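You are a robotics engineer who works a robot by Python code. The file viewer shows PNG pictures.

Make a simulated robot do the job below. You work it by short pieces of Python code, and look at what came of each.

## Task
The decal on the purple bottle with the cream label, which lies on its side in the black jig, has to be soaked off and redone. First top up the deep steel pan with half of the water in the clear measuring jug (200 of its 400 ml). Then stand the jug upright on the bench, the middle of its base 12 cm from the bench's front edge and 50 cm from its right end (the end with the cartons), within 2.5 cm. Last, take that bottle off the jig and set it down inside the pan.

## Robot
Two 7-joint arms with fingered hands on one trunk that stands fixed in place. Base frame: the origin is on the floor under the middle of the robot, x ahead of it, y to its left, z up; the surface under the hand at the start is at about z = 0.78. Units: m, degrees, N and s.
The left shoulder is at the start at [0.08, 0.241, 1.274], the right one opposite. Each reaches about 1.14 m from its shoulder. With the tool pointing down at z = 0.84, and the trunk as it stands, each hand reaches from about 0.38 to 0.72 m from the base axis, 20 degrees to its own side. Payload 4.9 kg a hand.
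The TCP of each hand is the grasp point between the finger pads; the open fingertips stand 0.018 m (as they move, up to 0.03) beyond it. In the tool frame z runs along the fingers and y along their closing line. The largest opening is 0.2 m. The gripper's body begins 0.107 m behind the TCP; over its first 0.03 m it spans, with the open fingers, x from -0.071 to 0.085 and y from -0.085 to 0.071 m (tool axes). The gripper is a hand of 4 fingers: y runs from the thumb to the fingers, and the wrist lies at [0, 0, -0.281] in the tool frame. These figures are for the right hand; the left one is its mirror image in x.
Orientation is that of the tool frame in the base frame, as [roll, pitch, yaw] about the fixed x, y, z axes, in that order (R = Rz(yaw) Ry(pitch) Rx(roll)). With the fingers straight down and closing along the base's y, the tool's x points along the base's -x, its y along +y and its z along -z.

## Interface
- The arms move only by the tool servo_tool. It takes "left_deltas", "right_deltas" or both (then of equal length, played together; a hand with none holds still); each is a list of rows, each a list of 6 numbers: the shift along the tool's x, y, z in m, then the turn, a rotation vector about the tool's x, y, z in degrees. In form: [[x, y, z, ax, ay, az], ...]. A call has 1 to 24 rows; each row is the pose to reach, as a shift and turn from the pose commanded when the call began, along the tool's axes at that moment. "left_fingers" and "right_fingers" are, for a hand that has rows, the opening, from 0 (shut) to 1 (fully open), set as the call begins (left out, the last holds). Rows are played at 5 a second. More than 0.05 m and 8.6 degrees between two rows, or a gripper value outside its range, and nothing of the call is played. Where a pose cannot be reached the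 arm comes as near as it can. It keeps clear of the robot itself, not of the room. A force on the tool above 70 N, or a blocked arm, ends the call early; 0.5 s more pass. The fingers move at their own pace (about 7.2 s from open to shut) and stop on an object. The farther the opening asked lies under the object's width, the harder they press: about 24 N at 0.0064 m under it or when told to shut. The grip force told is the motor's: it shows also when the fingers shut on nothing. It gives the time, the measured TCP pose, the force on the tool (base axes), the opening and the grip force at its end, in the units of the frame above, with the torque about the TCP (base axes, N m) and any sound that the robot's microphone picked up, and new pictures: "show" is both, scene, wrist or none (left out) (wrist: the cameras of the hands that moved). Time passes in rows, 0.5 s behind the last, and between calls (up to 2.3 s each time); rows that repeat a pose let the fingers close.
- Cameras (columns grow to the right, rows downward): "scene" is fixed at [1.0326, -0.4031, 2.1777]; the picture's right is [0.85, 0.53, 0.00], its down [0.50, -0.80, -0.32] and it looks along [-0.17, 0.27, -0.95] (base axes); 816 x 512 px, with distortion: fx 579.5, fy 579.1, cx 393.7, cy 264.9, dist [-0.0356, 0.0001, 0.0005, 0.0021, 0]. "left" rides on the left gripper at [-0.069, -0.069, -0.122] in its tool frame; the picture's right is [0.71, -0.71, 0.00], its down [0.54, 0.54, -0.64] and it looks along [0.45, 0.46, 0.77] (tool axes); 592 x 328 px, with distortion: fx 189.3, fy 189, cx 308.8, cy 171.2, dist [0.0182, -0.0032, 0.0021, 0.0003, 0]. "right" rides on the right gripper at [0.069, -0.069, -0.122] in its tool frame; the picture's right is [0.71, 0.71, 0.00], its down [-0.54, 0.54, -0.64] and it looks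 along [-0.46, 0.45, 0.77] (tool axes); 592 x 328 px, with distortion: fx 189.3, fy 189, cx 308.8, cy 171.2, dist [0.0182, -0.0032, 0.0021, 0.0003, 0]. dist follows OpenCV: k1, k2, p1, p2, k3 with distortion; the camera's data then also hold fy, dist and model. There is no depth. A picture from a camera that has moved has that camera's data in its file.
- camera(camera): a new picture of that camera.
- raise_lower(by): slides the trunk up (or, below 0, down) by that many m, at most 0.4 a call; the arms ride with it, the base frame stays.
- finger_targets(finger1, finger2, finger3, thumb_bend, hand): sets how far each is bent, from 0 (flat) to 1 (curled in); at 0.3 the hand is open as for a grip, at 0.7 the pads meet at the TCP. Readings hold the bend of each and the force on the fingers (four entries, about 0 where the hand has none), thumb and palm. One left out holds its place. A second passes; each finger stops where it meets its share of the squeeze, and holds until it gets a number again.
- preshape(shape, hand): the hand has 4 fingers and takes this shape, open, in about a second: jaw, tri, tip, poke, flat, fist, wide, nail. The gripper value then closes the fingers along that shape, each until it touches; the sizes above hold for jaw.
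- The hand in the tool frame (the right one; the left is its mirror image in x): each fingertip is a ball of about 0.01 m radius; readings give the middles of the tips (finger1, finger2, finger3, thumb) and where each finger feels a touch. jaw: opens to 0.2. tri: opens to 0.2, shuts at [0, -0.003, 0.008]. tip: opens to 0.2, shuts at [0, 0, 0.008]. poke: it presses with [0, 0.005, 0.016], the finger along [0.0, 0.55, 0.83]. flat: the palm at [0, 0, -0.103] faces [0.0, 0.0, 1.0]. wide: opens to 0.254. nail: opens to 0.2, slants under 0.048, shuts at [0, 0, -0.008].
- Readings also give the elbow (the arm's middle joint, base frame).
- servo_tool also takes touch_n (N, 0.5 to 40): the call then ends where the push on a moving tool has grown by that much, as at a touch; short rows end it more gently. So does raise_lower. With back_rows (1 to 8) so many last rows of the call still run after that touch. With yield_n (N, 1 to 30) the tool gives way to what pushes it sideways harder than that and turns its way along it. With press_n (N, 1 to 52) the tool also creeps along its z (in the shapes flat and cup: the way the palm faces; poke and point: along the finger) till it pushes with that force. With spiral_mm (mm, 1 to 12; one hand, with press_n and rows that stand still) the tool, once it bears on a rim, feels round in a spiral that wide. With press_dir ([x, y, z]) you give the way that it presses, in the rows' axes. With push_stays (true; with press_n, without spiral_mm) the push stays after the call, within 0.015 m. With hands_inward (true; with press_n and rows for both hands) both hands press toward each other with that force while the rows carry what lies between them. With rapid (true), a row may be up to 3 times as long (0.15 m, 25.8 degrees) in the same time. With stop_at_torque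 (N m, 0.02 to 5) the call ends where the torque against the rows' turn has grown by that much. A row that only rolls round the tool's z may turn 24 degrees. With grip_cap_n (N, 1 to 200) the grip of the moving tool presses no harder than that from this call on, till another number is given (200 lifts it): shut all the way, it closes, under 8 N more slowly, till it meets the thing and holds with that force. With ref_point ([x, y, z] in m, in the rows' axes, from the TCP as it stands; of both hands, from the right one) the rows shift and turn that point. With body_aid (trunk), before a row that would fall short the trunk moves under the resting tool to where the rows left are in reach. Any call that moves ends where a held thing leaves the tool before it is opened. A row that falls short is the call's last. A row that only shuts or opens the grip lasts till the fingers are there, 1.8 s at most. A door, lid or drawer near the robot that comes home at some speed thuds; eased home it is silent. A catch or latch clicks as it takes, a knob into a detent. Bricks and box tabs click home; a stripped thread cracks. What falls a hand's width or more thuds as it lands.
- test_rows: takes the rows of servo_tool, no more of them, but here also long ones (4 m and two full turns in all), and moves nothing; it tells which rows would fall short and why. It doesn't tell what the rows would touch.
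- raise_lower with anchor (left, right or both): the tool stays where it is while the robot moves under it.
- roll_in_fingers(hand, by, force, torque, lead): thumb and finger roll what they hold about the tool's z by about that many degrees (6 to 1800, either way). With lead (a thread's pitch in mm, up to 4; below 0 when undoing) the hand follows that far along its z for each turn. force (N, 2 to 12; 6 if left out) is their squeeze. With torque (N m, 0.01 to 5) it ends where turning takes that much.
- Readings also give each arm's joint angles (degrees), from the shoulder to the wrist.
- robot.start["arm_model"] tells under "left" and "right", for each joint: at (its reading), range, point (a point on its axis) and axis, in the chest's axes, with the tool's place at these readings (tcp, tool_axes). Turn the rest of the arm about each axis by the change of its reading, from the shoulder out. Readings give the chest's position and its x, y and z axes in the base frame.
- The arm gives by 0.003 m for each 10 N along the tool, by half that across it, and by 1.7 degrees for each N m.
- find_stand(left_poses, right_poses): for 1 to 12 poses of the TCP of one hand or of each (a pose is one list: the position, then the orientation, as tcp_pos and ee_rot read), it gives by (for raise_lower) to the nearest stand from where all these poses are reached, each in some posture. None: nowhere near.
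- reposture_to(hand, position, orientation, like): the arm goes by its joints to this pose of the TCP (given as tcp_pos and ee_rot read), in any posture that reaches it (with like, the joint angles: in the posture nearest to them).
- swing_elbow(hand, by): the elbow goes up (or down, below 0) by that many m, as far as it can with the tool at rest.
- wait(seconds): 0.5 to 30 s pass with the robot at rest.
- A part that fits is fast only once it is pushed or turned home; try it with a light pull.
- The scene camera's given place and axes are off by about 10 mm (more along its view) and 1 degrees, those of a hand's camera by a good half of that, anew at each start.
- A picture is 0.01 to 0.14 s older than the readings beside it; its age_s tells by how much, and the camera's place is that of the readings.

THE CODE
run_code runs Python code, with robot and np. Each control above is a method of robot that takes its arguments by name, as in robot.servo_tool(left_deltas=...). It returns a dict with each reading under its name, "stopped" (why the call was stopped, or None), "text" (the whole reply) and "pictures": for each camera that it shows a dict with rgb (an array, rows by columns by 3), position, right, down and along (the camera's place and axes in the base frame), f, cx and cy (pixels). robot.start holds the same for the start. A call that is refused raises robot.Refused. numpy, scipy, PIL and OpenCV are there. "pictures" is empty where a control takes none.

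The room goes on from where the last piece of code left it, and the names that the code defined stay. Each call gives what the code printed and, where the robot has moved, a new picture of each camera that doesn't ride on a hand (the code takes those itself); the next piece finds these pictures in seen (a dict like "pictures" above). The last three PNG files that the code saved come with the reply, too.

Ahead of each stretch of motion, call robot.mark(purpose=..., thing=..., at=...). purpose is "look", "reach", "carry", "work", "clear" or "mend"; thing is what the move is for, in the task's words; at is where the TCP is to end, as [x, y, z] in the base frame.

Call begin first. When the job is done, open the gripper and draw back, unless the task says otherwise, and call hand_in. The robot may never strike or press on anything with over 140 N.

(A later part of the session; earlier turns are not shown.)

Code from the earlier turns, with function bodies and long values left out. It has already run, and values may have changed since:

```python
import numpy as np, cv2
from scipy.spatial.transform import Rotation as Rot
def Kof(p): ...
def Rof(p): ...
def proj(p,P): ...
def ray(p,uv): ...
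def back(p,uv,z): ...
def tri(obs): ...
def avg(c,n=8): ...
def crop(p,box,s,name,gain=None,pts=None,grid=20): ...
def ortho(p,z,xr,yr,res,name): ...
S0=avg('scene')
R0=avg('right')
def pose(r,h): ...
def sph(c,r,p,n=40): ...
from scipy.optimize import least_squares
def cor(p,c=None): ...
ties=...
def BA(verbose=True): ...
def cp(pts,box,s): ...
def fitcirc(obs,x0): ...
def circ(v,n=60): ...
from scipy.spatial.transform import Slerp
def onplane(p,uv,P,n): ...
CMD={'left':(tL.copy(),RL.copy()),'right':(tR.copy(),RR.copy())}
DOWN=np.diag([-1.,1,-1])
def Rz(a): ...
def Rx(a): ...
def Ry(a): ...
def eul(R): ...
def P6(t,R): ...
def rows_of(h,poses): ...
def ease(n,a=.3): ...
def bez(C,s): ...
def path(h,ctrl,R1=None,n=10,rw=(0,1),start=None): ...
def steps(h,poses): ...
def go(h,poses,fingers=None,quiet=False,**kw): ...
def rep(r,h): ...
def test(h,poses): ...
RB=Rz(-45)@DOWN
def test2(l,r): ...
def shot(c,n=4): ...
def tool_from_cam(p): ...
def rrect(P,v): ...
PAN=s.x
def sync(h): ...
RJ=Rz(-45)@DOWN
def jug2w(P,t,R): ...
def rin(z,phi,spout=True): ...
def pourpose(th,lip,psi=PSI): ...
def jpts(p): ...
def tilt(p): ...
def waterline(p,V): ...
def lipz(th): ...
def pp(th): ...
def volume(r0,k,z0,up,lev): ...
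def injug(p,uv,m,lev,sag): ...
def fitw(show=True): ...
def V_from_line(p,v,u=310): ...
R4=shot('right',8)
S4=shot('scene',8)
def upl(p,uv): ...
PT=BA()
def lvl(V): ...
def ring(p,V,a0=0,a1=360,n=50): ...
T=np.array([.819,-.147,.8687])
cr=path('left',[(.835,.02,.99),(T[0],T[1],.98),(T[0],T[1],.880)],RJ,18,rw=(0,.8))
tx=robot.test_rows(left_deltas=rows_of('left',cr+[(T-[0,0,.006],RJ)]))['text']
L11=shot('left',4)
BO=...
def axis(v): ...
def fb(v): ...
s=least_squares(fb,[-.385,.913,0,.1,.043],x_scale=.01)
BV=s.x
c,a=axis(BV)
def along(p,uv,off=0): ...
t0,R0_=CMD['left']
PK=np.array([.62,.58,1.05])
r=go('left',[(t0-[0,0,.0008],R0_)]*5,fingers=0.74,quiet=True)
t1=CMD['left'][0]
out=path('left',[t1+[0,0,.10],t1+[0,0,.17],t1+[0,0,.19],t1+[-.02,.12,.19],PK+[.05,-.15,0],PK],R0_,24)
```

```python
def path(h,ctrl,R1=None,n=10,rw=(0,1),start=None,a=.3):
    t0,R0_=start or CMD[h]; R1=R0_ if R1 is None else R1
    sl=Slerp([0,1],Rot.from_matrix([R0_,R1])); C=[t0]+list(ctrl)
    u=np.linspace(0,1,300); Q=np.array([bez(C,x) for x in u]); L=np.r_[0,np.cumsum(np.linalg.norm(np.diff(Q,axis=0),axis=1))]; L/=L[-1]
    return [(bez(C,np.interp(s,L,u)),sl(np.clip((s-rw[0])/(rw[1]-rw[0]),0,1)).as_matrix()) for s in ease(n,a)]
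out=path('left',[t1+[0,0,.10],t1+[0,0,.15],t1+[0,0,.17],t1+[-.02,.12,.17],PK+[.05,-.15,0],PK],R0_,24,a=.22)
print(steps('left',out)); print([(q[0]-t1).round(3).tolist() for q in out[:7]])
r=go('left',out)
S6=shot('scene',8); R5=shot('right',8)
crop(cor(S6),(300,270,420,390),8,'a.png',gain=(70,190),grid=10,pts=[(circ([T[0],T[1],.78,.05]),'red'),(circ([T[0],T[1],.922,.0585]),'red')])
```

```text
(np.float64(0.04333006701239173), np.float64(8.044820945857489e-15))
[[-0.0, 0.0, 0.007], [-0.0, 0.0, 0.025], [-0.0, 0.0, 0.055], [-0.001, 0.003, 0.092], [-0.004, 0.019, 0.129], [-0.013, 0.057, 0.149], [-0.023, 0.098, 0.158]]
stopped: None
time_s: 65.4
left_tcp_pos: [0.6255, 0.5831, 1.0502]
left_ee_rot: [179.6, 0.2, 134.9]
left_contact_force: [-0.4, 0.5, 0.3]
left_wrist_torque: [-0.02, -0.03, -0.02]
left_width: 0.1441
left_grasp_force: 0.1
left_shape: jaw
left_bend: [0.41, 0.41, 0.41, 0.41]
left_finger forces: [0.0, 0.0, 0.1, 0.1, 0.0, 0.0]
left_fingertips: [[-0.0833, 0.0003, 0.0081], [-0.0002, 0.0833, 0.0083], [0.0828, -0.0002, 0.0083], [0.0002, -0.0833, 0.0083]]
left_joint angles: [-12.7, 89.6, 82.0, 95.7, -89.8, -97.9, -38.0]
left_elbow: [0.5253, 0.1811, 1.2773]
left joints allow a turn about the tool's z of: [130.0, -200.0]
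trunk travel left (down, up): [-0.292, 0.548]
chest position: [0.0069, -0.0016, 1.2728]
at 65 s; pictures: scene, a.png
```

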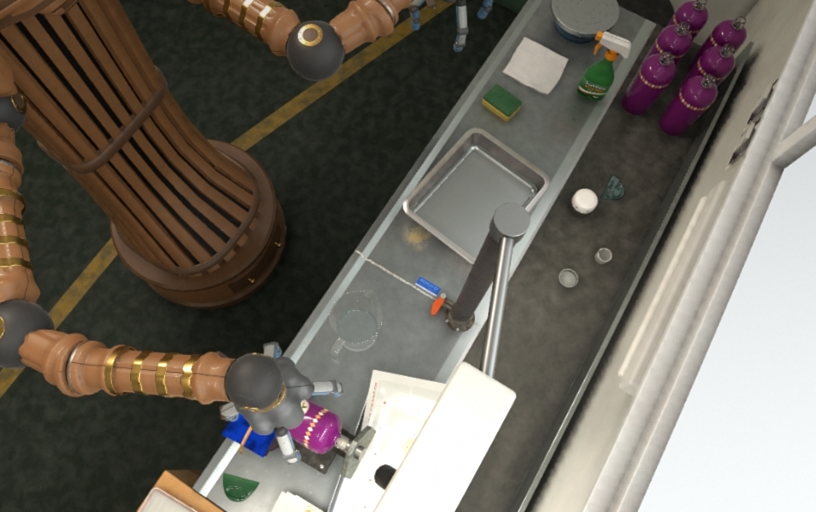

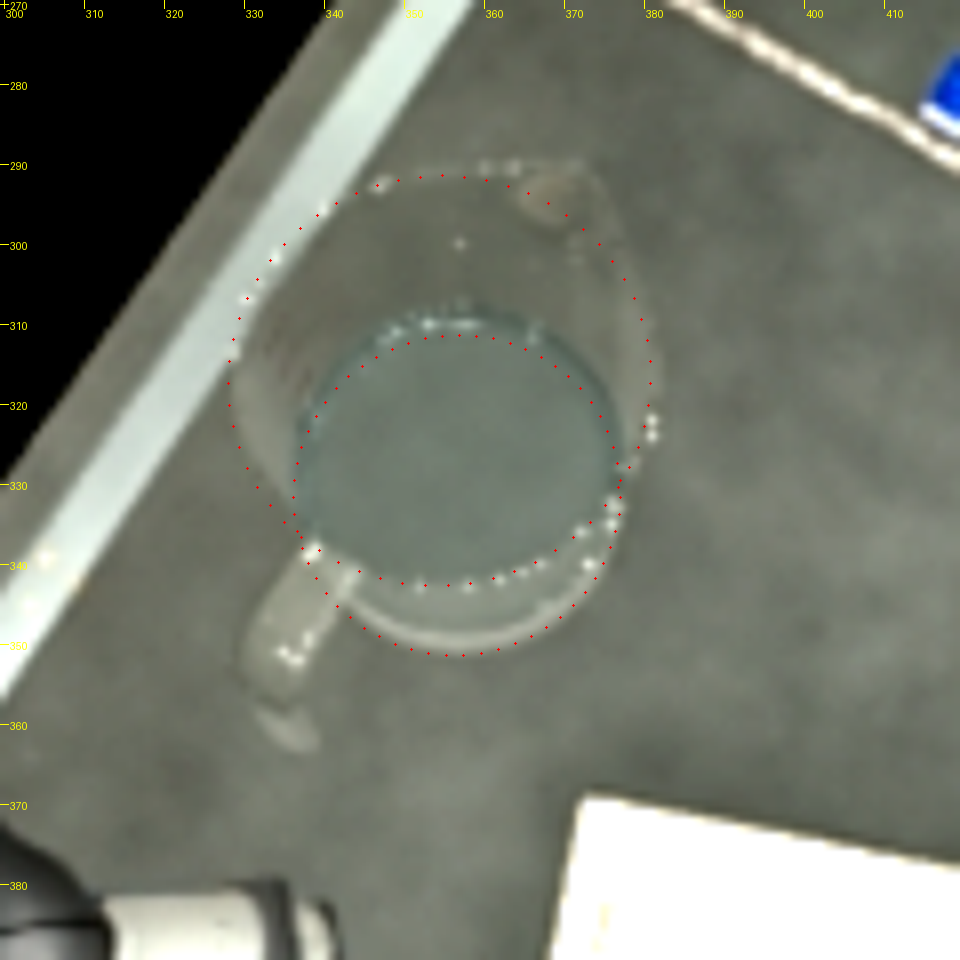

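```python
dR4=cp([(400,230),(481,237),(567,236),(652,229),(732,211),(802,192),(858,170)],(255,140),12)
dR0=cp([(683,320),(710,342),(741,363),(774,384),(806,401),(836,414),(859,423)],(0,0),4)
dS=cp([(890,467),(901,445),(913,423),(926,402),(940,383),(955,368),(969,357)],(130,340),5)
for i in range(7):
    ties[f'd{i}']=[(S0,dS[i]),(R0,dR0[i]),(R4,dR4[i])]; print(tri([(cor(p),uv) for p,uv in ties[f'd{i}']]))
ties['paper'].append((L11,(168.3,73.3)))
PT=BA(False); print({k:PT[k] for k in ['paper','weld','stain','sqA','sqB','padc','padd','brush','brushB']})
surf=['label','labelB','plum1','plum2']+[f'd{i}' for i in range(7)]
def fb(v):
    c,a=axis(v); r=[]
    for p,uv in BO:
        q=cor(p); n=np.cross(ray(q,uv),a); n/=np.linalg.norm(n,axis=1)[:,None]; r+=list(np.abs(n@(c-q['position']))-v[4])
    for k in surf: r.append((np.linalg.norm(np.cross(PT[k]-c,a))-v[4]))
    return np.array(r)
s=least_squares(fb,BV,x_scale=.01); BV=s.x; print(BV,s.fun.std(),np.degrees(np.arctan(BV[2:4])),s.fun[-11:])
c,a=axis(BV); print('band along',[(round((PT[f'd{i}']-c)@a,4)) for i in range(7)])
bu=np.array([0,0,1.]); bu=bu-a*(bu@a); bu/=np.linalg.norm(bu); bl=np.cross(bu,a)
def bring(s,r,n=40):
    t=np.linspace(0,2*np.pi,n)[:,None]; return c+a*s+r*(np.cos(t)*bu+np.sin(t)*bl)
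bp=[(bring(-.072,.040),'lime'),(bring(.064,.042),'cyan'),(bring(.085,.042),'yellow'),(bring(.115,.014),'red'),(bring(.14,.014),'red')]
crop(cor(S0),(210,350,400,490),7,'a.png',pts=bp); crop(cor(R5),(200,0,400,220),5,'b.png',pts=bp); crop(cor(R0),(130,0,330,160),6,'c.png',pts=bp)
```

```text
(array([ 0.8774, -0.4065,  0.9702]), [array([ 0.2, -0.2]), array([-0.2, -0.3]), array([-0.3,  0. ])])
(array([ 0.8765, -0.3974,  0.9727]), [array([ 0.1, -0.2]), array([ 0.1, -0. ]), array([-0.3,  0.1])])
(array([ 0.8758, -0.3879,  0.9733]), [array([ 0. , -0.1]), array([0.2, 0.2]), array([-0.4,  0. ])])
(array([ 0.8755, -0.3783,  0.9723]), [array([ 0.1, -0.1]), array([0.1, 0.1]), array([-0.3,  0. ])])
(array([ 0.8757, -0.3693,  0.9688]), [array([ 0. , -0.1]), array([0.2, 0. ]), array([-0.2,  0.1])])
(array([ 0.8768, -0.361 ,  0.9632]), [array([ 0. , -0.1]), array([0. , 0.2]), array([-0.2, -0.1])])
(array([ 0.8783, -0.3543,  0.9567]), [array([-0.1, -0. ]), array([0.2, 0.3]), array([-0.3, -0.1])])
scene [ 0.0066 -0.0073  0.0077] [-0.7383 -1.5729  0.0631]
left [-0.0045 -0.003  -0.0038] [-0.0112 -0.1985 -0.0207]
right [0.0021 0.0018 0.0023] [ 0.3894 -0.4444 -0.0163]
{'paper': array([ 0.9095, -0.2165,  0.8645]), 'weld': array([0.7004, 0.0284, 0.7825]), 'stain': array([0.812 , 0.1402, 0.783 ]), 'sqA': array([ 0.7413, -0.5802,  0.7854]), 'sqB': array([ 0.8213, -0.5549,  0.7822]), 'padc': array([ 0.8024, -0.3189,  0.868 ]), 'padd': array([ 0.8107, -0.5006,  0.8643]), 'brush': array([ 0.7412, -0.3027,  0.8438]), 'brushB': array([ 0.7599, -0.523 ,  0.834 ])}
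[-0.392   0.9157  0.0632  0.2522  0.0421] 0.0011955179984830435 [ 3.6182 14.1524] [ 0.0005  0.0006  0.0005 -0.0004  0.0004  0.     -0.0001 -0.     -0.0002 -0.0004 -0.    ]
band along [np.float64(0.0679), np.float64(0.0681), np.float64(0.0681), np.float64(0.0682), np.float64(0.068), np.float64(0.0682), np.float64(0.0684)]
at 65 s; pictures: a.png, b.png, c.png
```

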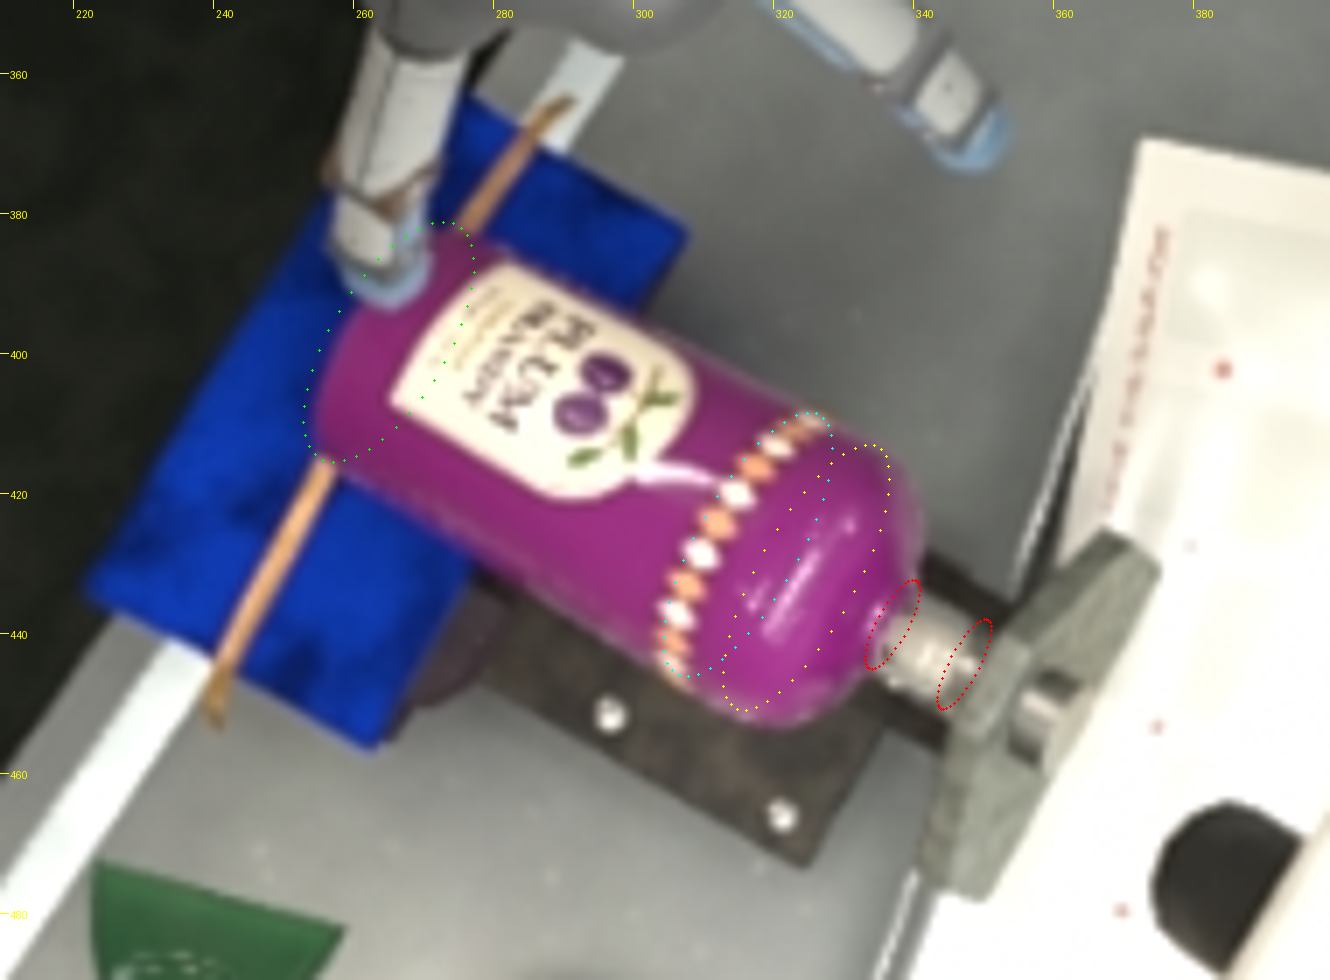

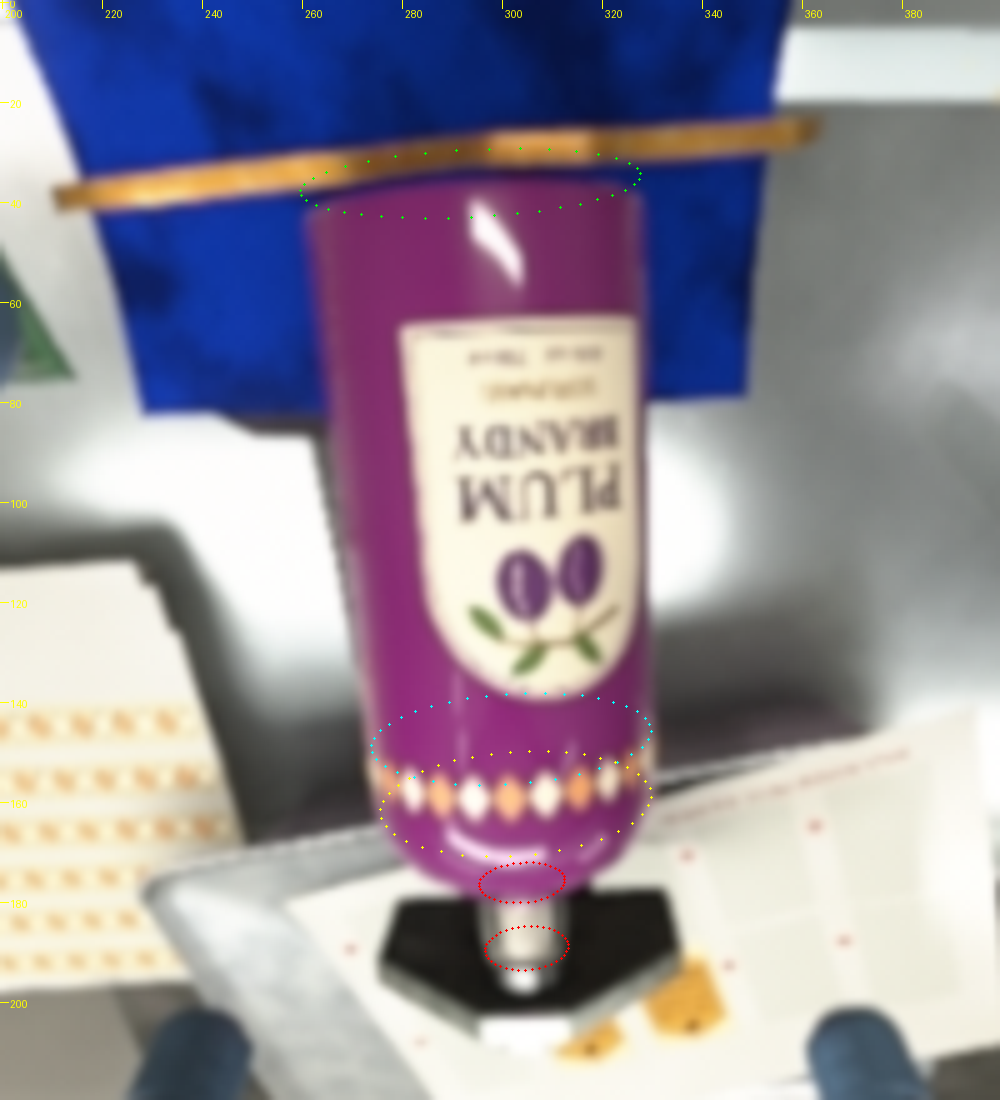

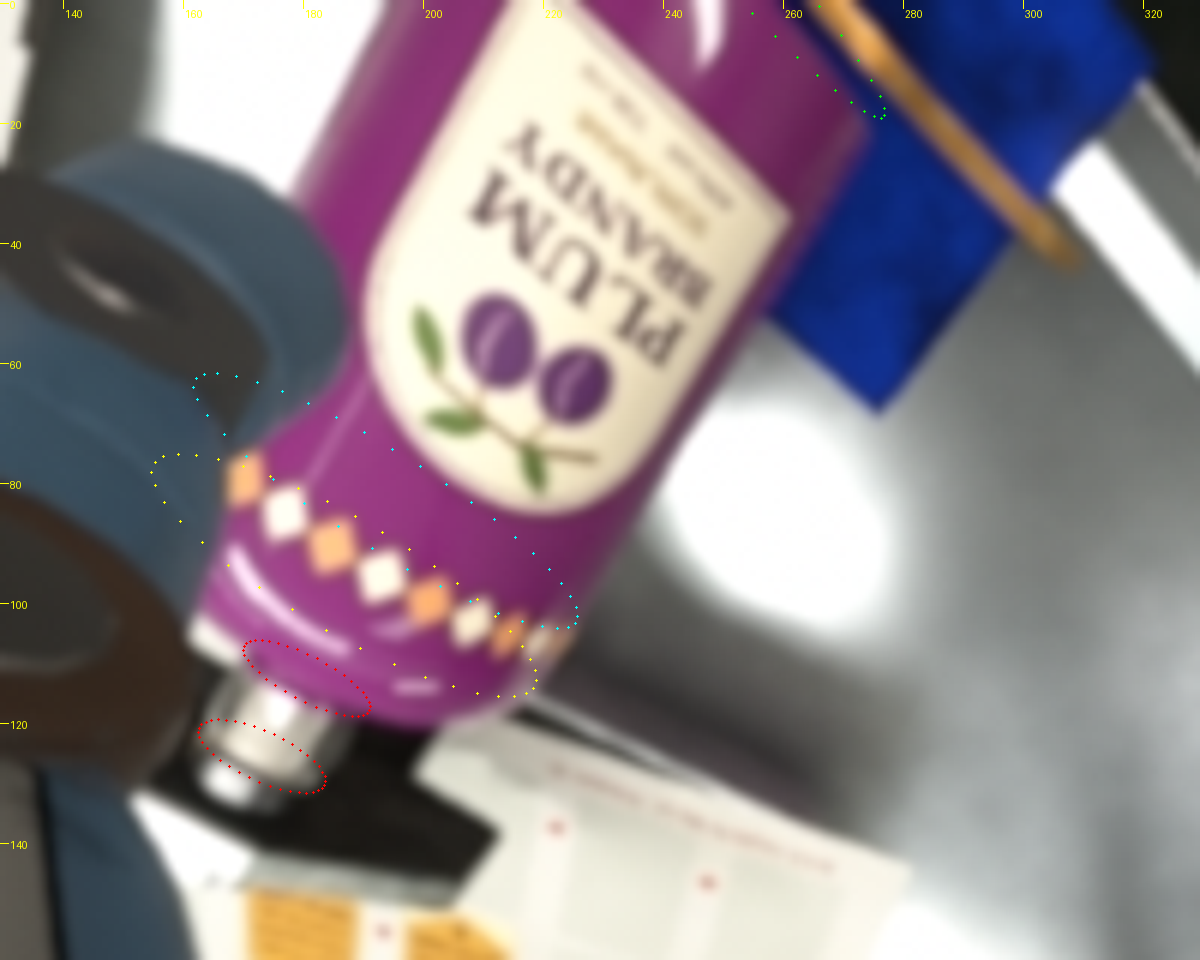

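```python
sync('left');sync('right')
BF=np.c_[a,bl,bu]   # bottle frame
RGB=BF@RB; GB=c+a*.015+bu*.005; print(GB,eul(RGB))
gr=path('right',[GB+bu*.09,GB+bu*.05,GB],RGB,10,rw=(0,.55)); print(steps('right',gr)); test('right',gr)
def panw(x,y,z): return np.r_[PAN[:2]+Rz(PAN[5])[:2,:2]@[x,y],z]
for yaw,tl in ((86,22),(86,25),(92,22)):
    Rp=Rz(yaw)@Rx(-tl)@RB; E=panw(-.035,-.03,.828)
    seq=[gr[-1],(GB-a*.05,RGB),(GB-a*.05+[0,0,.11],RGB),(np.array([.78,-.1,1.03]),Rz(35)@Rx(-8)@RB),(np.array([.82,.15,1.0]),Rz(70)@Rx(-18)@RB),(E+[0,0,.1],Rp),(E,Rp)]
    wr=E-.281*Rp[:,2]-[.079,-.24,1.275]; print(yaw,tl,E,np.linalg.norm(wr),np.linalg.norm(wr[:2]))
    print(robot.test_rows(right_deltas=rows_of('right',seq))['text'].split('\n')[0])
    test2([(np.array([.47,.73,1.05]),CMD['left'][1])]*len(seq),seq)
L12=shot('left',2); crop(cor(L12),(0,0,592,328),2,'a.png')
```

```text
[ 0.8333 -0.3912  0.9242] [169.9101   9.937  137.7388]
(np.float64(0.016865942517188936), np.float64(3.38495444750999))
every row is in reach
right fingertips at the last pose, as now bent (base frame): [[0.764, -0.327, 0.897], [0.901, -0.318, 0.932], [0.909, -0.459, 0.933], [0.772, -0.468, 0.898]]
86 22 [0.8526 0.2804 0.828 ] 0.8719596612882963 0.8517897749843392
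right hand would fall short: row 7 (row 7: the arm is stretched; short by 0.033 m and 0.0 degrees; the last pose is in reach with the trunk moved by -0.05 m; with body_aid the robot looks for a place from which the rows are in reach)
['right hand would fall short: row 7 (row 7: the arm is stretched; short by 0.043 m and 0.0 degrees; the last pose is in reach with the trunk moved by -0.05 m; with body_aid the robot looks for a place from which the rows are in reach)']
86 25 [0.8526 0.2804 0.828 ] 0.8635477452722757 0.8418579669714048
every row is in reach
['every row is in reach']
92 22 [0.8526 0.2804 0.828 ] 0.8651876705095858 0.844856126837981
every row is in reach
['every row is in reach']
at 65 s; pictures: scene, a.png
```

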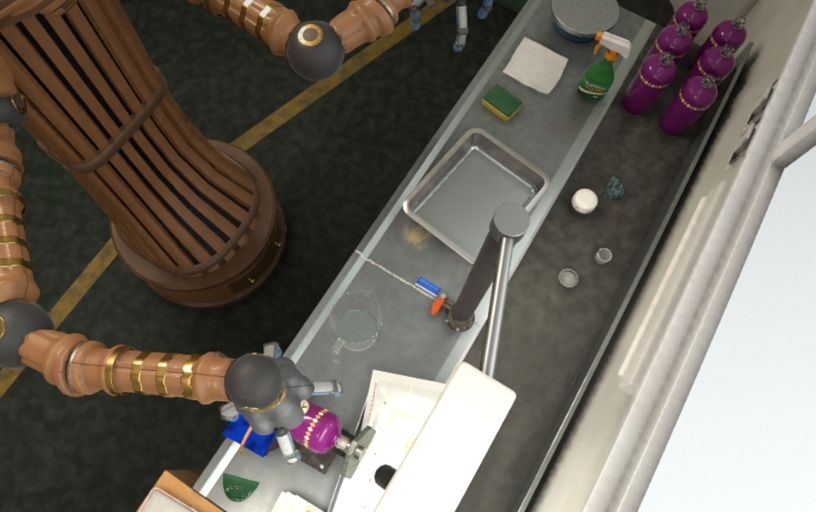

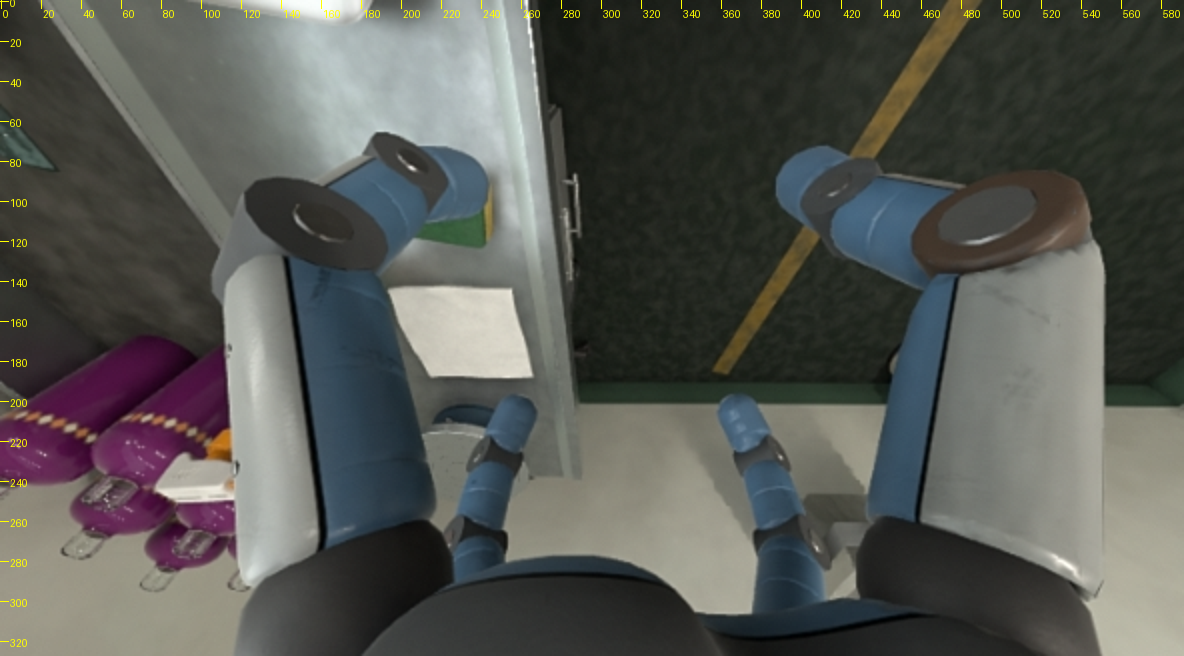

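```python
robot.mark(purpose='reach',thing='purple bottle with the cream label',at=GB.tolist())
r=go('right',gr,fingers=0.83)
R6=shot('right',4); tt,RRt=tool_from_cam(R6); print(tt,tt-GB,eul(RRt))
if not r['stopped'] and np.linalg.norm(tt-GB)<.005:
    r=go('right',[CMD['right']],fingers=0.0)
R7=shot('right',8); S7=shot('scene',4)
bp=[(bring(-.068,.040),'lime'),(bring(.068,.042),'cyan'),(bring(.143,.014),'red')]
crop(cor(R7),(0,0,592,328),3,'a.png',pts=bp); crop(cor(S7),(210,350,400,490),6,'b.png',pts=bp)
```

```text
stopped: None
time_s: 67.8
right_tcp_pos: [0.8337, -0.3937, 0.9222]
right_ee_rot: [170.3, 10.1, 137.5]
right_contact_force: [-0.6, -1.3, 0.6]
right_wrist_torque: [0.01, -0.01, 0.0]
right_width: 0.1641
right_grasp_force: 0.0
right_shape: jaw
right_bend: [0.37, 0.37, 0.37, 0.38]
right_finger forces: [0.0, 0.0, 0.0, 0.1, 0.0, 0.0]
right_fingertips: [[0.0942, 0.0006, 0.009], [0.0001, 0.0913, 0.0072], [-0.0919, 0.0002, 0.0074], [0.0006, -0.0937, 0.0081]]
right_joint angles: [52.3, 77.9, -84.8, 82.7, 70.6, -80.8, -18.6]
right_elbow: [0.3831, -0.5595, 1.1825]
right joints allow a turn about the tool's z of: [270.0, -150.0]
trunk travel left (down, up): [-0.292, 0.548]
chest position: [0.0067, -0.0017, 1.2723]
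[ 0.8325 -0.393   0.9227] [-0.0008 -0.0019 -0.0015] [170.1726   9.9508 137.5704]
stopped: None
time_s: 70.7
right_tcp_pos: [0.8336, -0.3937, 0.9219]
right_ee_rot: [170.3, 10.1, 137.5]
right_contact_force: [-0.5, -0.2, 0.3]
right_mean force: [-0.13, -0.04, 0.03]
right_wrist_torque: [0.02, 0.0, 0.04]
right_width: 0.1119
right_grasp_force: 23.4
right_shape: jaw
right_bend: [0.48, 0.47, 0.48, 0.47]
right_finger forces: [17.7, 16.3, 15.9, 0.0, 18.0, 0.1]
right_fingertips: [[0.0657, 0.0039, 0.0081], [0.003, 0.0672, 0.0082], [-0.0645, -0.0034, 0.0082], [0.0003, -0.065, 0.0071]]
right_touch: [[0.0606, -0.0004, 0.0083], [-0.0016, 0.0611, 0.008], [-0.0588, 0.0007, 0.0067], [0.0057, -0.0611, 0.0075]]
right_joint angles: [52.3, 77.9, -84.8, 82.7, 70.5, -80.8, -18.6]
right_elbow: [0.3799, -0.5629, 1.1835]
right joints allow a turn about the tool's z of: [270.0, -150.0]
trunk travel left (down, up): [-0.292, 0.548]
chest position: [0.0067, -0.0006, 1.2725]
at 71 s; pictures: scene, a.png, b.png
```

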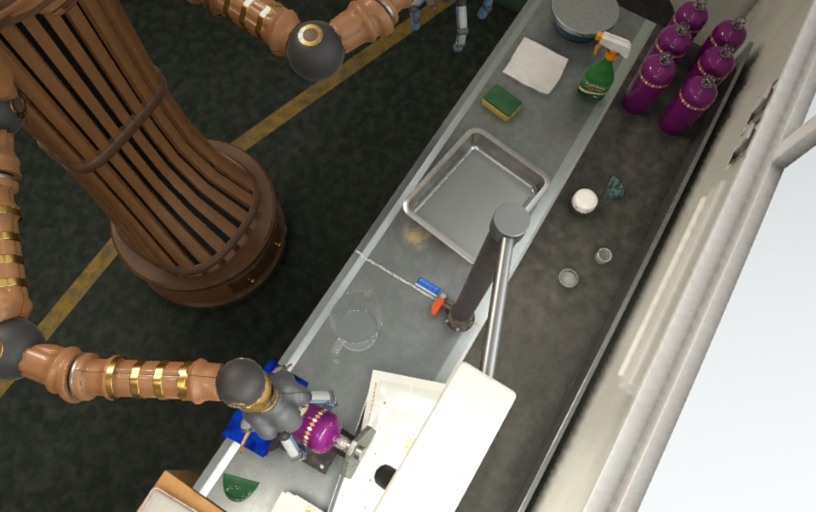

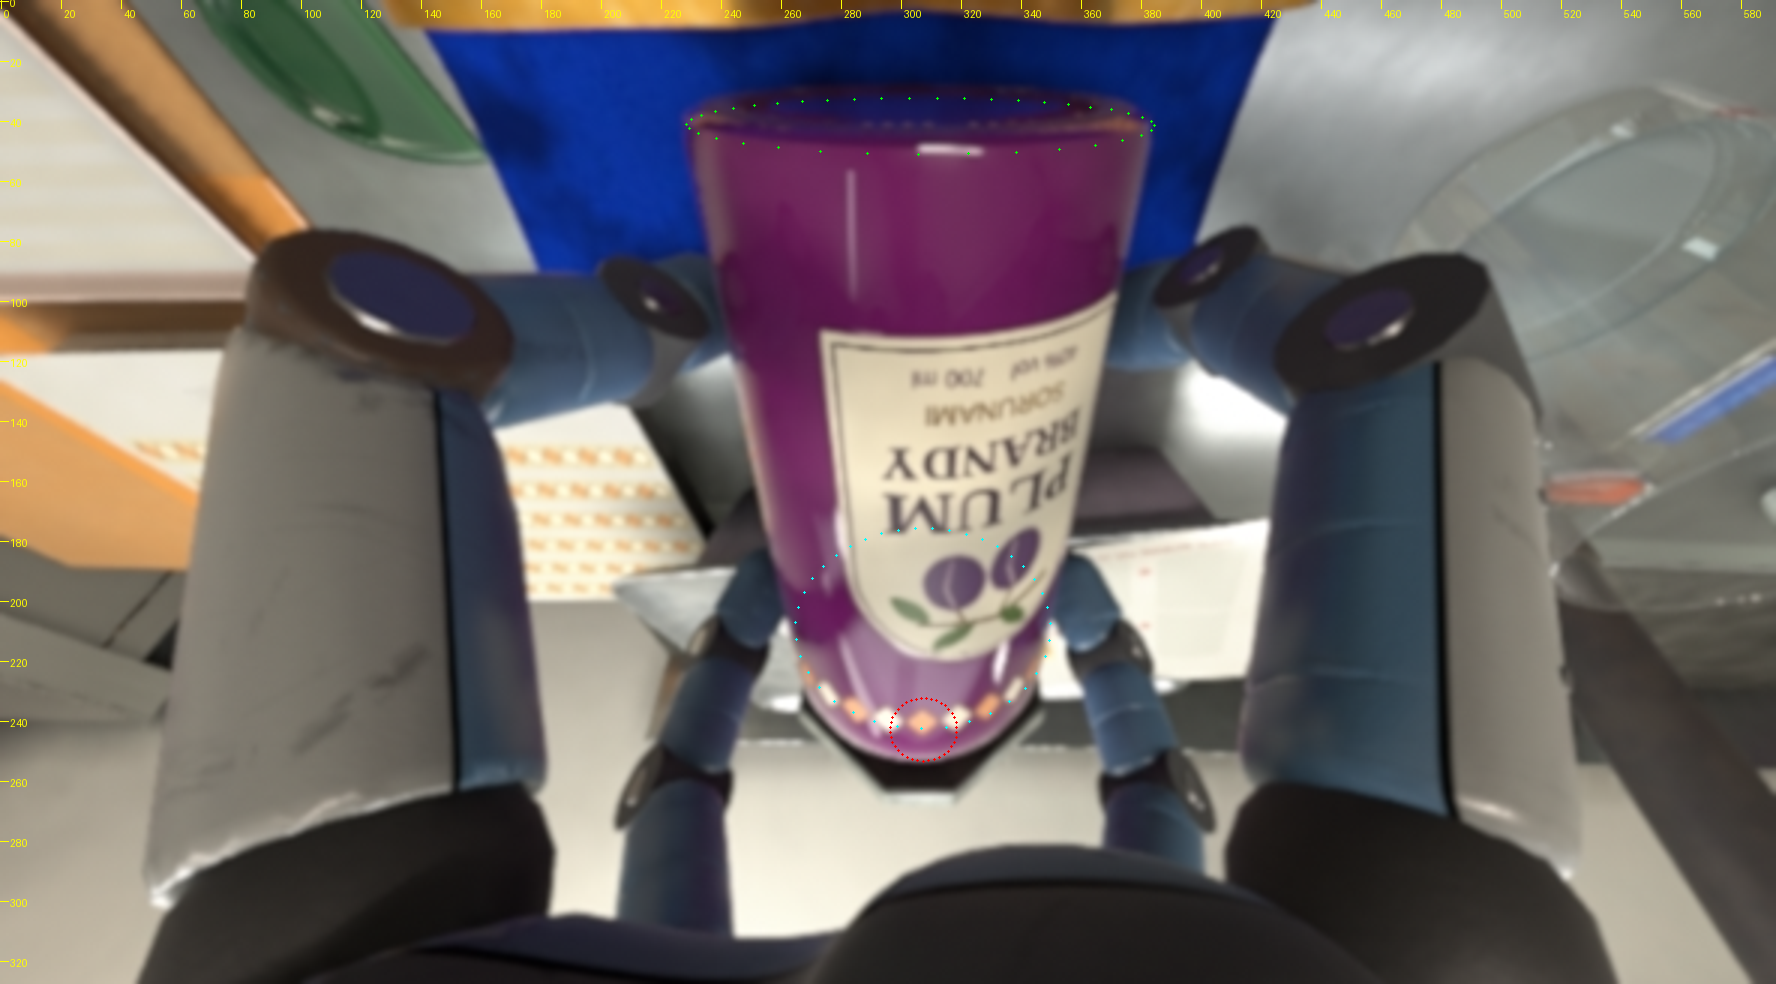

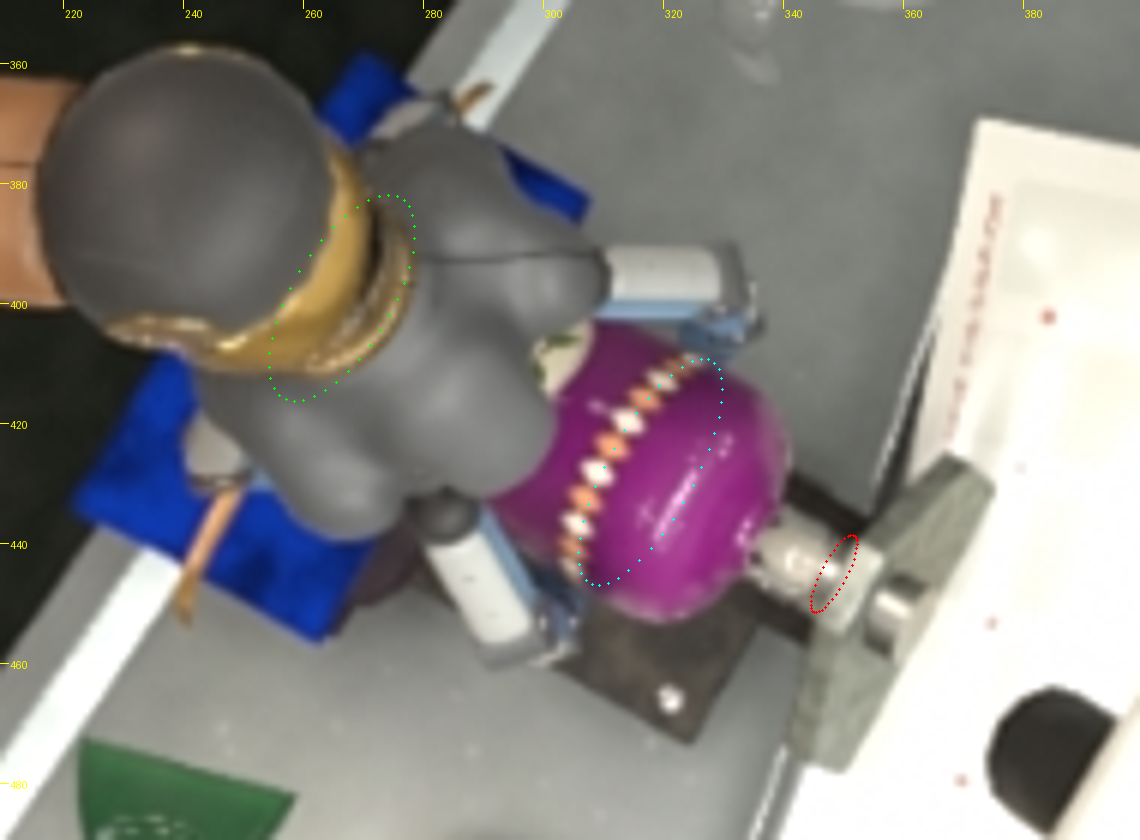

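```python
def inb(P): return (np.atleast_2d(P)-c)@BF
for k in ('padc','padd','brush','brushB'): print(k,inb(PT[k]))
for h in (-.036,-.042,-.046,-.05,-.055,-.06):
    P=c+bu*h; f=lambda p,uv: inb(onplane(cor(p),uv,P,bu))[:,:2].round(4).tolist()
    print(h,'strip R7',f(R7,[(300,7.5),(200,10)]),'R5',f(R5,[(295,32.6),(250,37.5)]),'S',f(S0,cp([(312,520)],(210,350),7)),'R0',f(R0,cp([(860,85)],(130,0),6)))
    print('   pad sides R7',f(R7,[(160,52),(411,44)]),'S',f(S0,[(263.3,457),(307.5,382.7),(221.3,433)]))
crop(cor(R7),(110,0,460,70),5,'a.png',grid=10)
```

```text
padc [[-0.0242  0.0741 -0.043 ]]
padd [[-0.0282 -0.1078 -0.0458]]
brush [[-0.0883  0.0941 -0.0519]]
brushB [[-0.0861 -0.1269 -0.0625]]
-0.036 strip R7 [[-0.0809, -0.0046], [-0.0793, -0.0687]] R5 [[-0.0828, -0.0003], [-0.0806, -0.0613]] S [[-0.082, -0.0579]] R0 [[-0.0776, 0.0296]]
   pad sides R7 [[-0.056, -0.1058], [-0.0616, 0.0728]] S [[-0.0231, -0.1064], [-0.0203, 0.0735], [-0.1397, -0.1095]]
-0.042 strip R7 [[-0.0809, -0.0048], [-0.0793, -0.0713]] R5 [[-0.0839, -0.0007], [-0.0816, -0.0628]] S [[-0.085, -0.0582]] R0 [[-0.0785, 0.029]]
   pad sides R7 [[-0.0552, -0.1098], [-0.0609, 0.0755]] S [[-0.0258, -0.1068], [-0.023, 0.074], [-0.1429, -0.11]]
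-0.046 strip R7 [[-0.081, -0.005], [-0.0792, -0.073]] R5 [[-0.0846, -0.0009], [-0.0823, -0.0638]] S [[-0.087, -0.0583]] R0 [[-0.0791, 0.0286]]
   pad sides R7 [[-0.0546, -0.1125], [-0.0605, 0.0772]] S [[-0.0276, -0.1071], [-0.0248, 0.0742], [-0.1451, -0.1103]]
-0.05 strip R7 [[-0.081, -0.0051], [-0.0792, -0.0748]] R5 [[-0.0853, -0.0011], [-0.083, -0.0648]] S [[-0.0889, -0.0585]] R0 [[-0.0797, 0.0282]]
   pad sides R7 [[-0.054, -0.1152], [-0.06, 0.079]] S [[-0.0294, -0.1074], [-0.0265, 0.0745], [-0.1473, -0.1106]]
-0.055 strip R7 [[-0.081, -0.0053], [-0.0792, -0.0769]] R5 [[-0.0862, -0.0014], [-0.0838, -0.0661]] S [[-0.0914, -0.0587]] R0 [[-0.0804, 0.0277]]
   pad sides R7 [[-0.0532, -0.1185], [-0.0595, 0.0813]] S [[-0.0316, -0.1078], [-0.0288, 0.0749], [-0.15, -0.111]]
-0.06 strip R7 [[-0.0811, -0.0055], [-0.0792, -0.0791]] R5 [[-0.0871, -0.0016], [-0.0847, -0.0674]] S [[-0.0939, -0.0588]] R0 [[-0.0811, 0.0272]]
   pad sides R7 [[-0.0525, -0.1218], [-0.0589, 0.0835]] S [[-0.0338, -0.1082], [-0.031, 0.0753], [-0.1527, -0.1114]]
at 71 s; pictures: a.png
```

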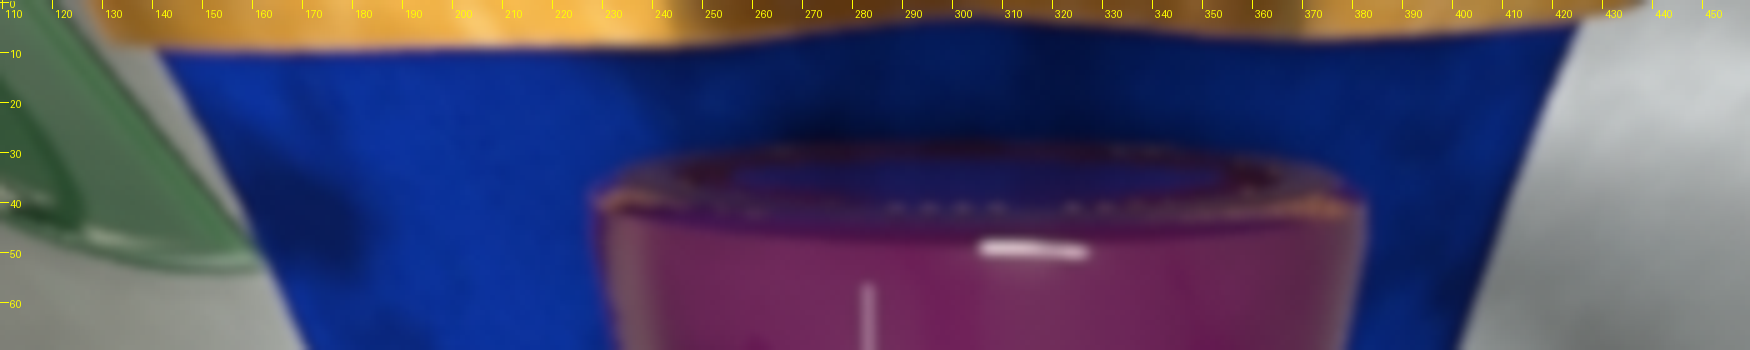

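```python
t0,R0_=sync('right'); tB,RBh=t0.copy(),R0_.copy()
robot.mark(purpose='work',thing='purple bottle with the cream label: slide it off the jig',at=(t0-a*.045).tolist())
ds=[.002,.005,.009,.013,.017,.021,.025,.029,.033,.037,.041,.045]
r=go('right',[(t0-a*d+bu*min(.001,d*.12),R0_) for d in ds],touch_n=14)
R8=shot('right',4); S8=shot('scene',8); print(inb(tool_from_cam(R8)[0])-inb(t0), np.array(r['right_contact_force'])@BF)
crop(cor(R8),(0,0,592,328),2,'a.png'); crop(cor(S8),(280,400,390,490),10,'b.png',grid=10)
```

```text
stopped: None
time_s: 73.6
right_tcp_pos: [0.7889, -0.3948, 0.915]
right_ee_rot: [170.7, 9.5, 137.6]
right_contact_force: [2.5, 0.5, 5.4]
right_wrist_torque: [0.01, 0.52, 0.03]
right_width: 0.1123
right_grasp_force: 24.4
right_shape: jaw
right_bend: [0.48, 0.47, 0.48, 0.47]
right_finger forces: [27.0, 24.0, 24.1, 0.0, 26.5, 0.0]
right_fingertips: [[0.0657, 0.0026, 0.0078], [0.003, 0.0672, 0.0082], [-0.0637, -0.0026, 0.0084], [-0.0003, -0.067, 0.0075]]
right_touch: [[0.0611, -0.0008, 0.0087], [-0.0011, 0.0626, 0.0084], [-0.0605, 0.0022, 0.0088], [0.0038, -0.0609, 0.0076]]
right_joint angles: [57.3, 76.3, -85.7, 90.9, 69.3, -82.8, -15.6]
right_elbow: [0.3483, -0.5843, 1.1686]
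right joints allow a turn about the tool's z of: [220.0, -160.0]
trunk travel left (down, up): [-0.292, 0.548]
chest position: [0.0071, 0.0003, 1.273]
[[-0.0452  0.0003  0.0039]] [3.768  0.3412 4.6201]
at 74 s; pictures: scene, a.png, b.png
```

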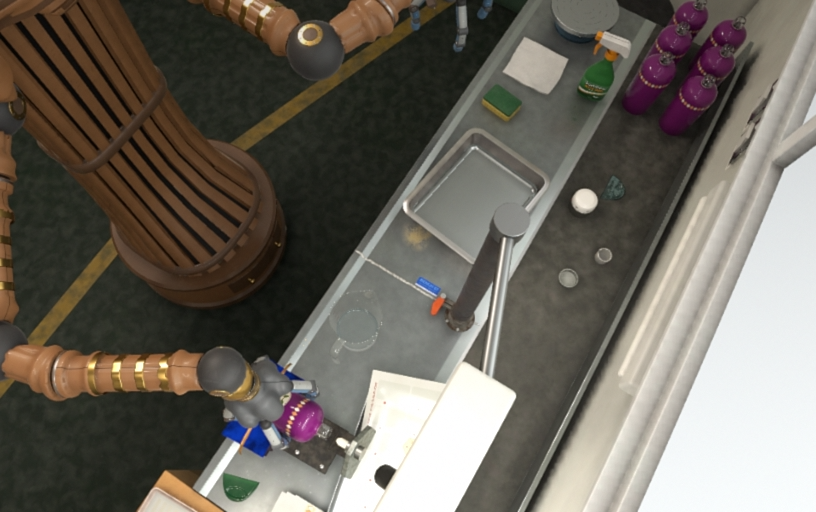

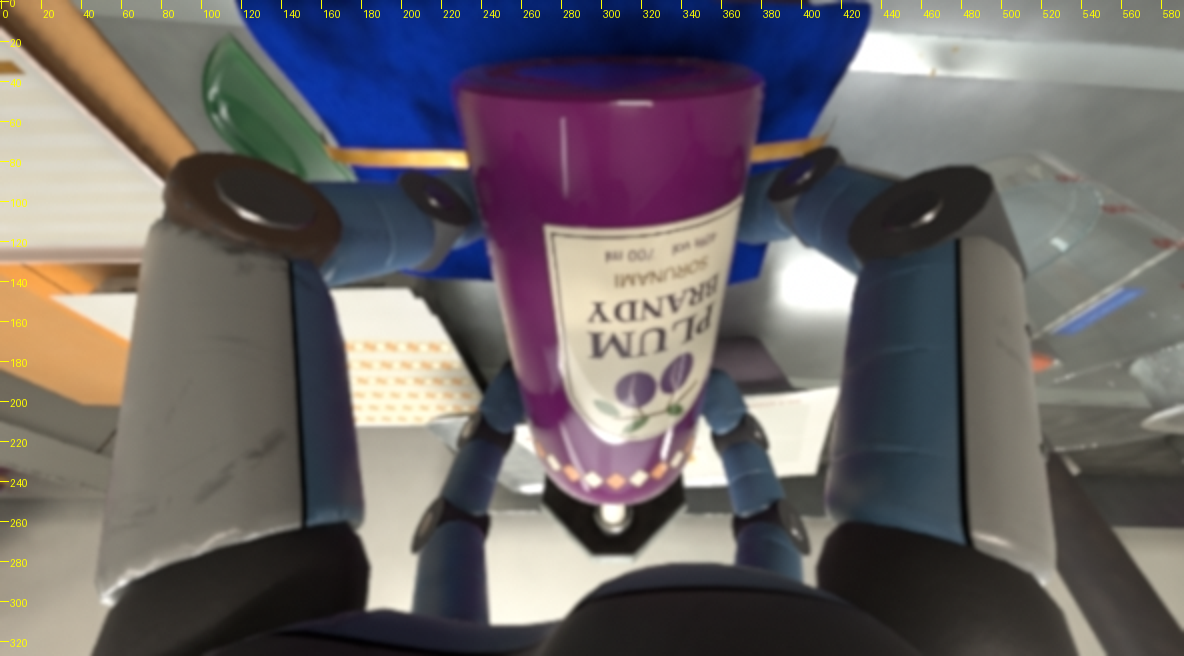

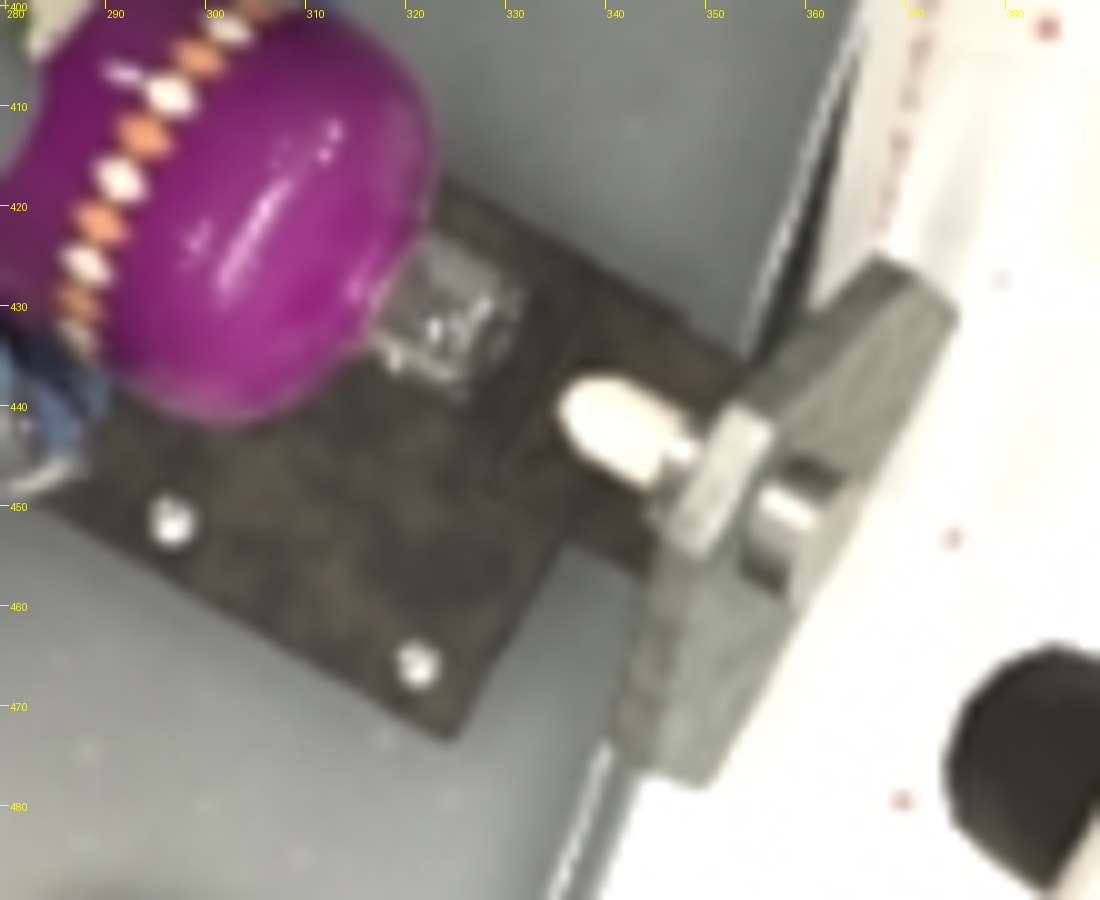

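```python
t0,R0_=CMD['right']
YAW,TL=87,24
Rp=Rz(YAW)@Rx(-TL)@BF.T@RBh; E=panw(-.03,-.03,.828)
def bot2w(P,t,R): return t+((P-tB)@RBh)@R.T
BP=np.vstack([bring(s_,r_,16) for s_,r_ in ((-.07,.042),(-.03,.042),(.01,.042),(.05,.042),(.09,.042),(.115,.02),(.143,.015))])
ctrl=[t0+bu*.09,t0+bu*.15,t0+bu*.17+[0,.03,0],(.76,-.1,1.07),(.84,.22,1.06),E+[0,0,.20],E+[0,0,.095]]
full=path('right',ctrl,Rp,24,rw=(.1,.92),a=.25); print(steps('right',full)); test('right',full)
for t,R in full:
    W=bot2w(BP,t,R); wr=t-.281*R[:,2]
    print(t,'low',W[:,2].min().round(3),'ymax',W[:,1].max().round(3),'post',np.linalg.norm(W[:,:2]-[1.012,.012],axis=1).min().round(3),'pin',np.linalg.norm(W-(c+a*.12),axis=1).min().round(3),'reach',np.linalg.norm(wr-[.079,-.24,1.275]).round(3))
W=bot2w(BP,E,Rp); q=(W[:,:2]-PAN[:2])@Rz(PAN[5])[:2,:2]; print(q.min(0),q.max(0),W[:,2].min())
F=E+np.array([[.085,0,.008],[0,.085,.008],[-.085,0,.008],[0,-.085,.008]])@Rp.T; print(np.c_[(F[:,:2]-PAN[:2])@Rz(PAN[5])[:2,:2],F[:,2]])
```

```text
(np.float64(0.04301508522725571), np.float64(5.2293617596368565))
every row is in reach
right fingertips at the last pose, as now bent (base frame): [[0.816, 0.237, 0.895], [0.819, 0.326, 0.894], [0.908, 0.32, 0.935], [0.902, 0.231, 0.935]]
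[ 0.7872 -0.3959  0.918 ] low 0.854 ymax -0.348 post 0.39 pin 0.024 reach 0.665
[ 0.7832 -0.3961  0.934 ] low 0.87 ymax -0.348 post 0.392 pin 0.024 reach 0.66
[ 0.7768 -0.3956  0.9594] low 0.896 ymax -0.347 post 0.394 pin 0.041 reach 0.651
[ 0.7688 -0.3904  0.9921] low 0.928 ymax -0.342 post 0.393 pin 0.072 reach 0.641
[ 0.7624 -0.3682  1.0236] low 0.959 ymax -0.314 post 0.368 pin 0.106 reach 0.627
[ 0.7609 -0.3301  1.0419] low 0.977 ymax -0.27 post 0.324 pin 0.13 reach 0.618
[ 0.7627 -0.2882  1.0512] low 0.986 ymax -0.223 post 0.278 pin 0.16 reach 0.613
[ 0.7661 -0.2456  1.0562] low 0.991 ymax -0.175 post 0.235 pin 0.195 reach 0.612
[ 0.7704 -0.2029  1.0588] low 0.994 ymax -0.126 post 0.195 pin 0.228 reach 0.615
[ 0.7756 -0.1602  1.0599] low 0.996 ymax -0.074 post 0.162 pin 0.256 reach 0.622
[ 0.7813 -0.1176  1.0597] low 0.997 ymax -0.023 post 0.136 pin 0.278 reach 0.632
[ 0.7875 -0.075   1.0586] low 0.997 ymax 0.027 post 0.125 pin 0.297 reach 0.646
[ 0.7941 -0.0326  1.0565] low 0.996 ymax 0.077 post 0.134 pin 0.321 reach 0.662
[0.8012 0.0098 1.0535] low 0.995 ymax 0.125 post 0.14 pin 0.348 reach 0.68
[0.8086 0.0519 1.0495] low 0.992 ymax 0.172 post 0.157 pin 0.379 reach 0.701
[0.8165 0.0939 1.0442] low 0.989 ymax 0.218 post 0.171 pin 0.412 reach 0.724
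[0.8247 0.1355 1.0372] low 0.984 ymax 0.263 post 0.177 pin 0.447 reach 0.748
[0.8332 0.1766 1.0277] low 0.977 ymax 0.306 post 0.175 pin 0.483 reach 0.774
[0.8419 0.2159 1.0142] low 0.966 ymax 0.346 post 0.183 pin 0.519 reach 0.8
[0.8498 0.2494 0.9949] low 0.949 ymax 0.38 post 0.198 pin 0.551 reach 0.824
[0.8551 0.2707 0.9693] low 0.924 ymax 0.401 post 0.21 pin 0.572 reach 0.841
[0.8571 0.2783 0.9447] low 0.9 ymax 0.408 post 0.216 pin 0.579 reach 0.849
[0.8575 0.2796 0.9285] low 0.883 ymax 0.41 post 0.217 pin 0.58 reach 0.852
[0.8575 0.2797 0.923 ] low 0.878 ymax 0.41 post 0.217 pin 0.581 reach 0.852
[-0.0786 -0.117 ] [0.0189 0.1002] 0.7829686832230969
[[-0.0761 -0.0944  0.7961]
 [-0.0866  0.0253  0.7959]
 [ 0.0226  0.035   0.8453]
 [ 0.0331 -0.0848  0.8455]]
at 74 s; pictures: scene
```

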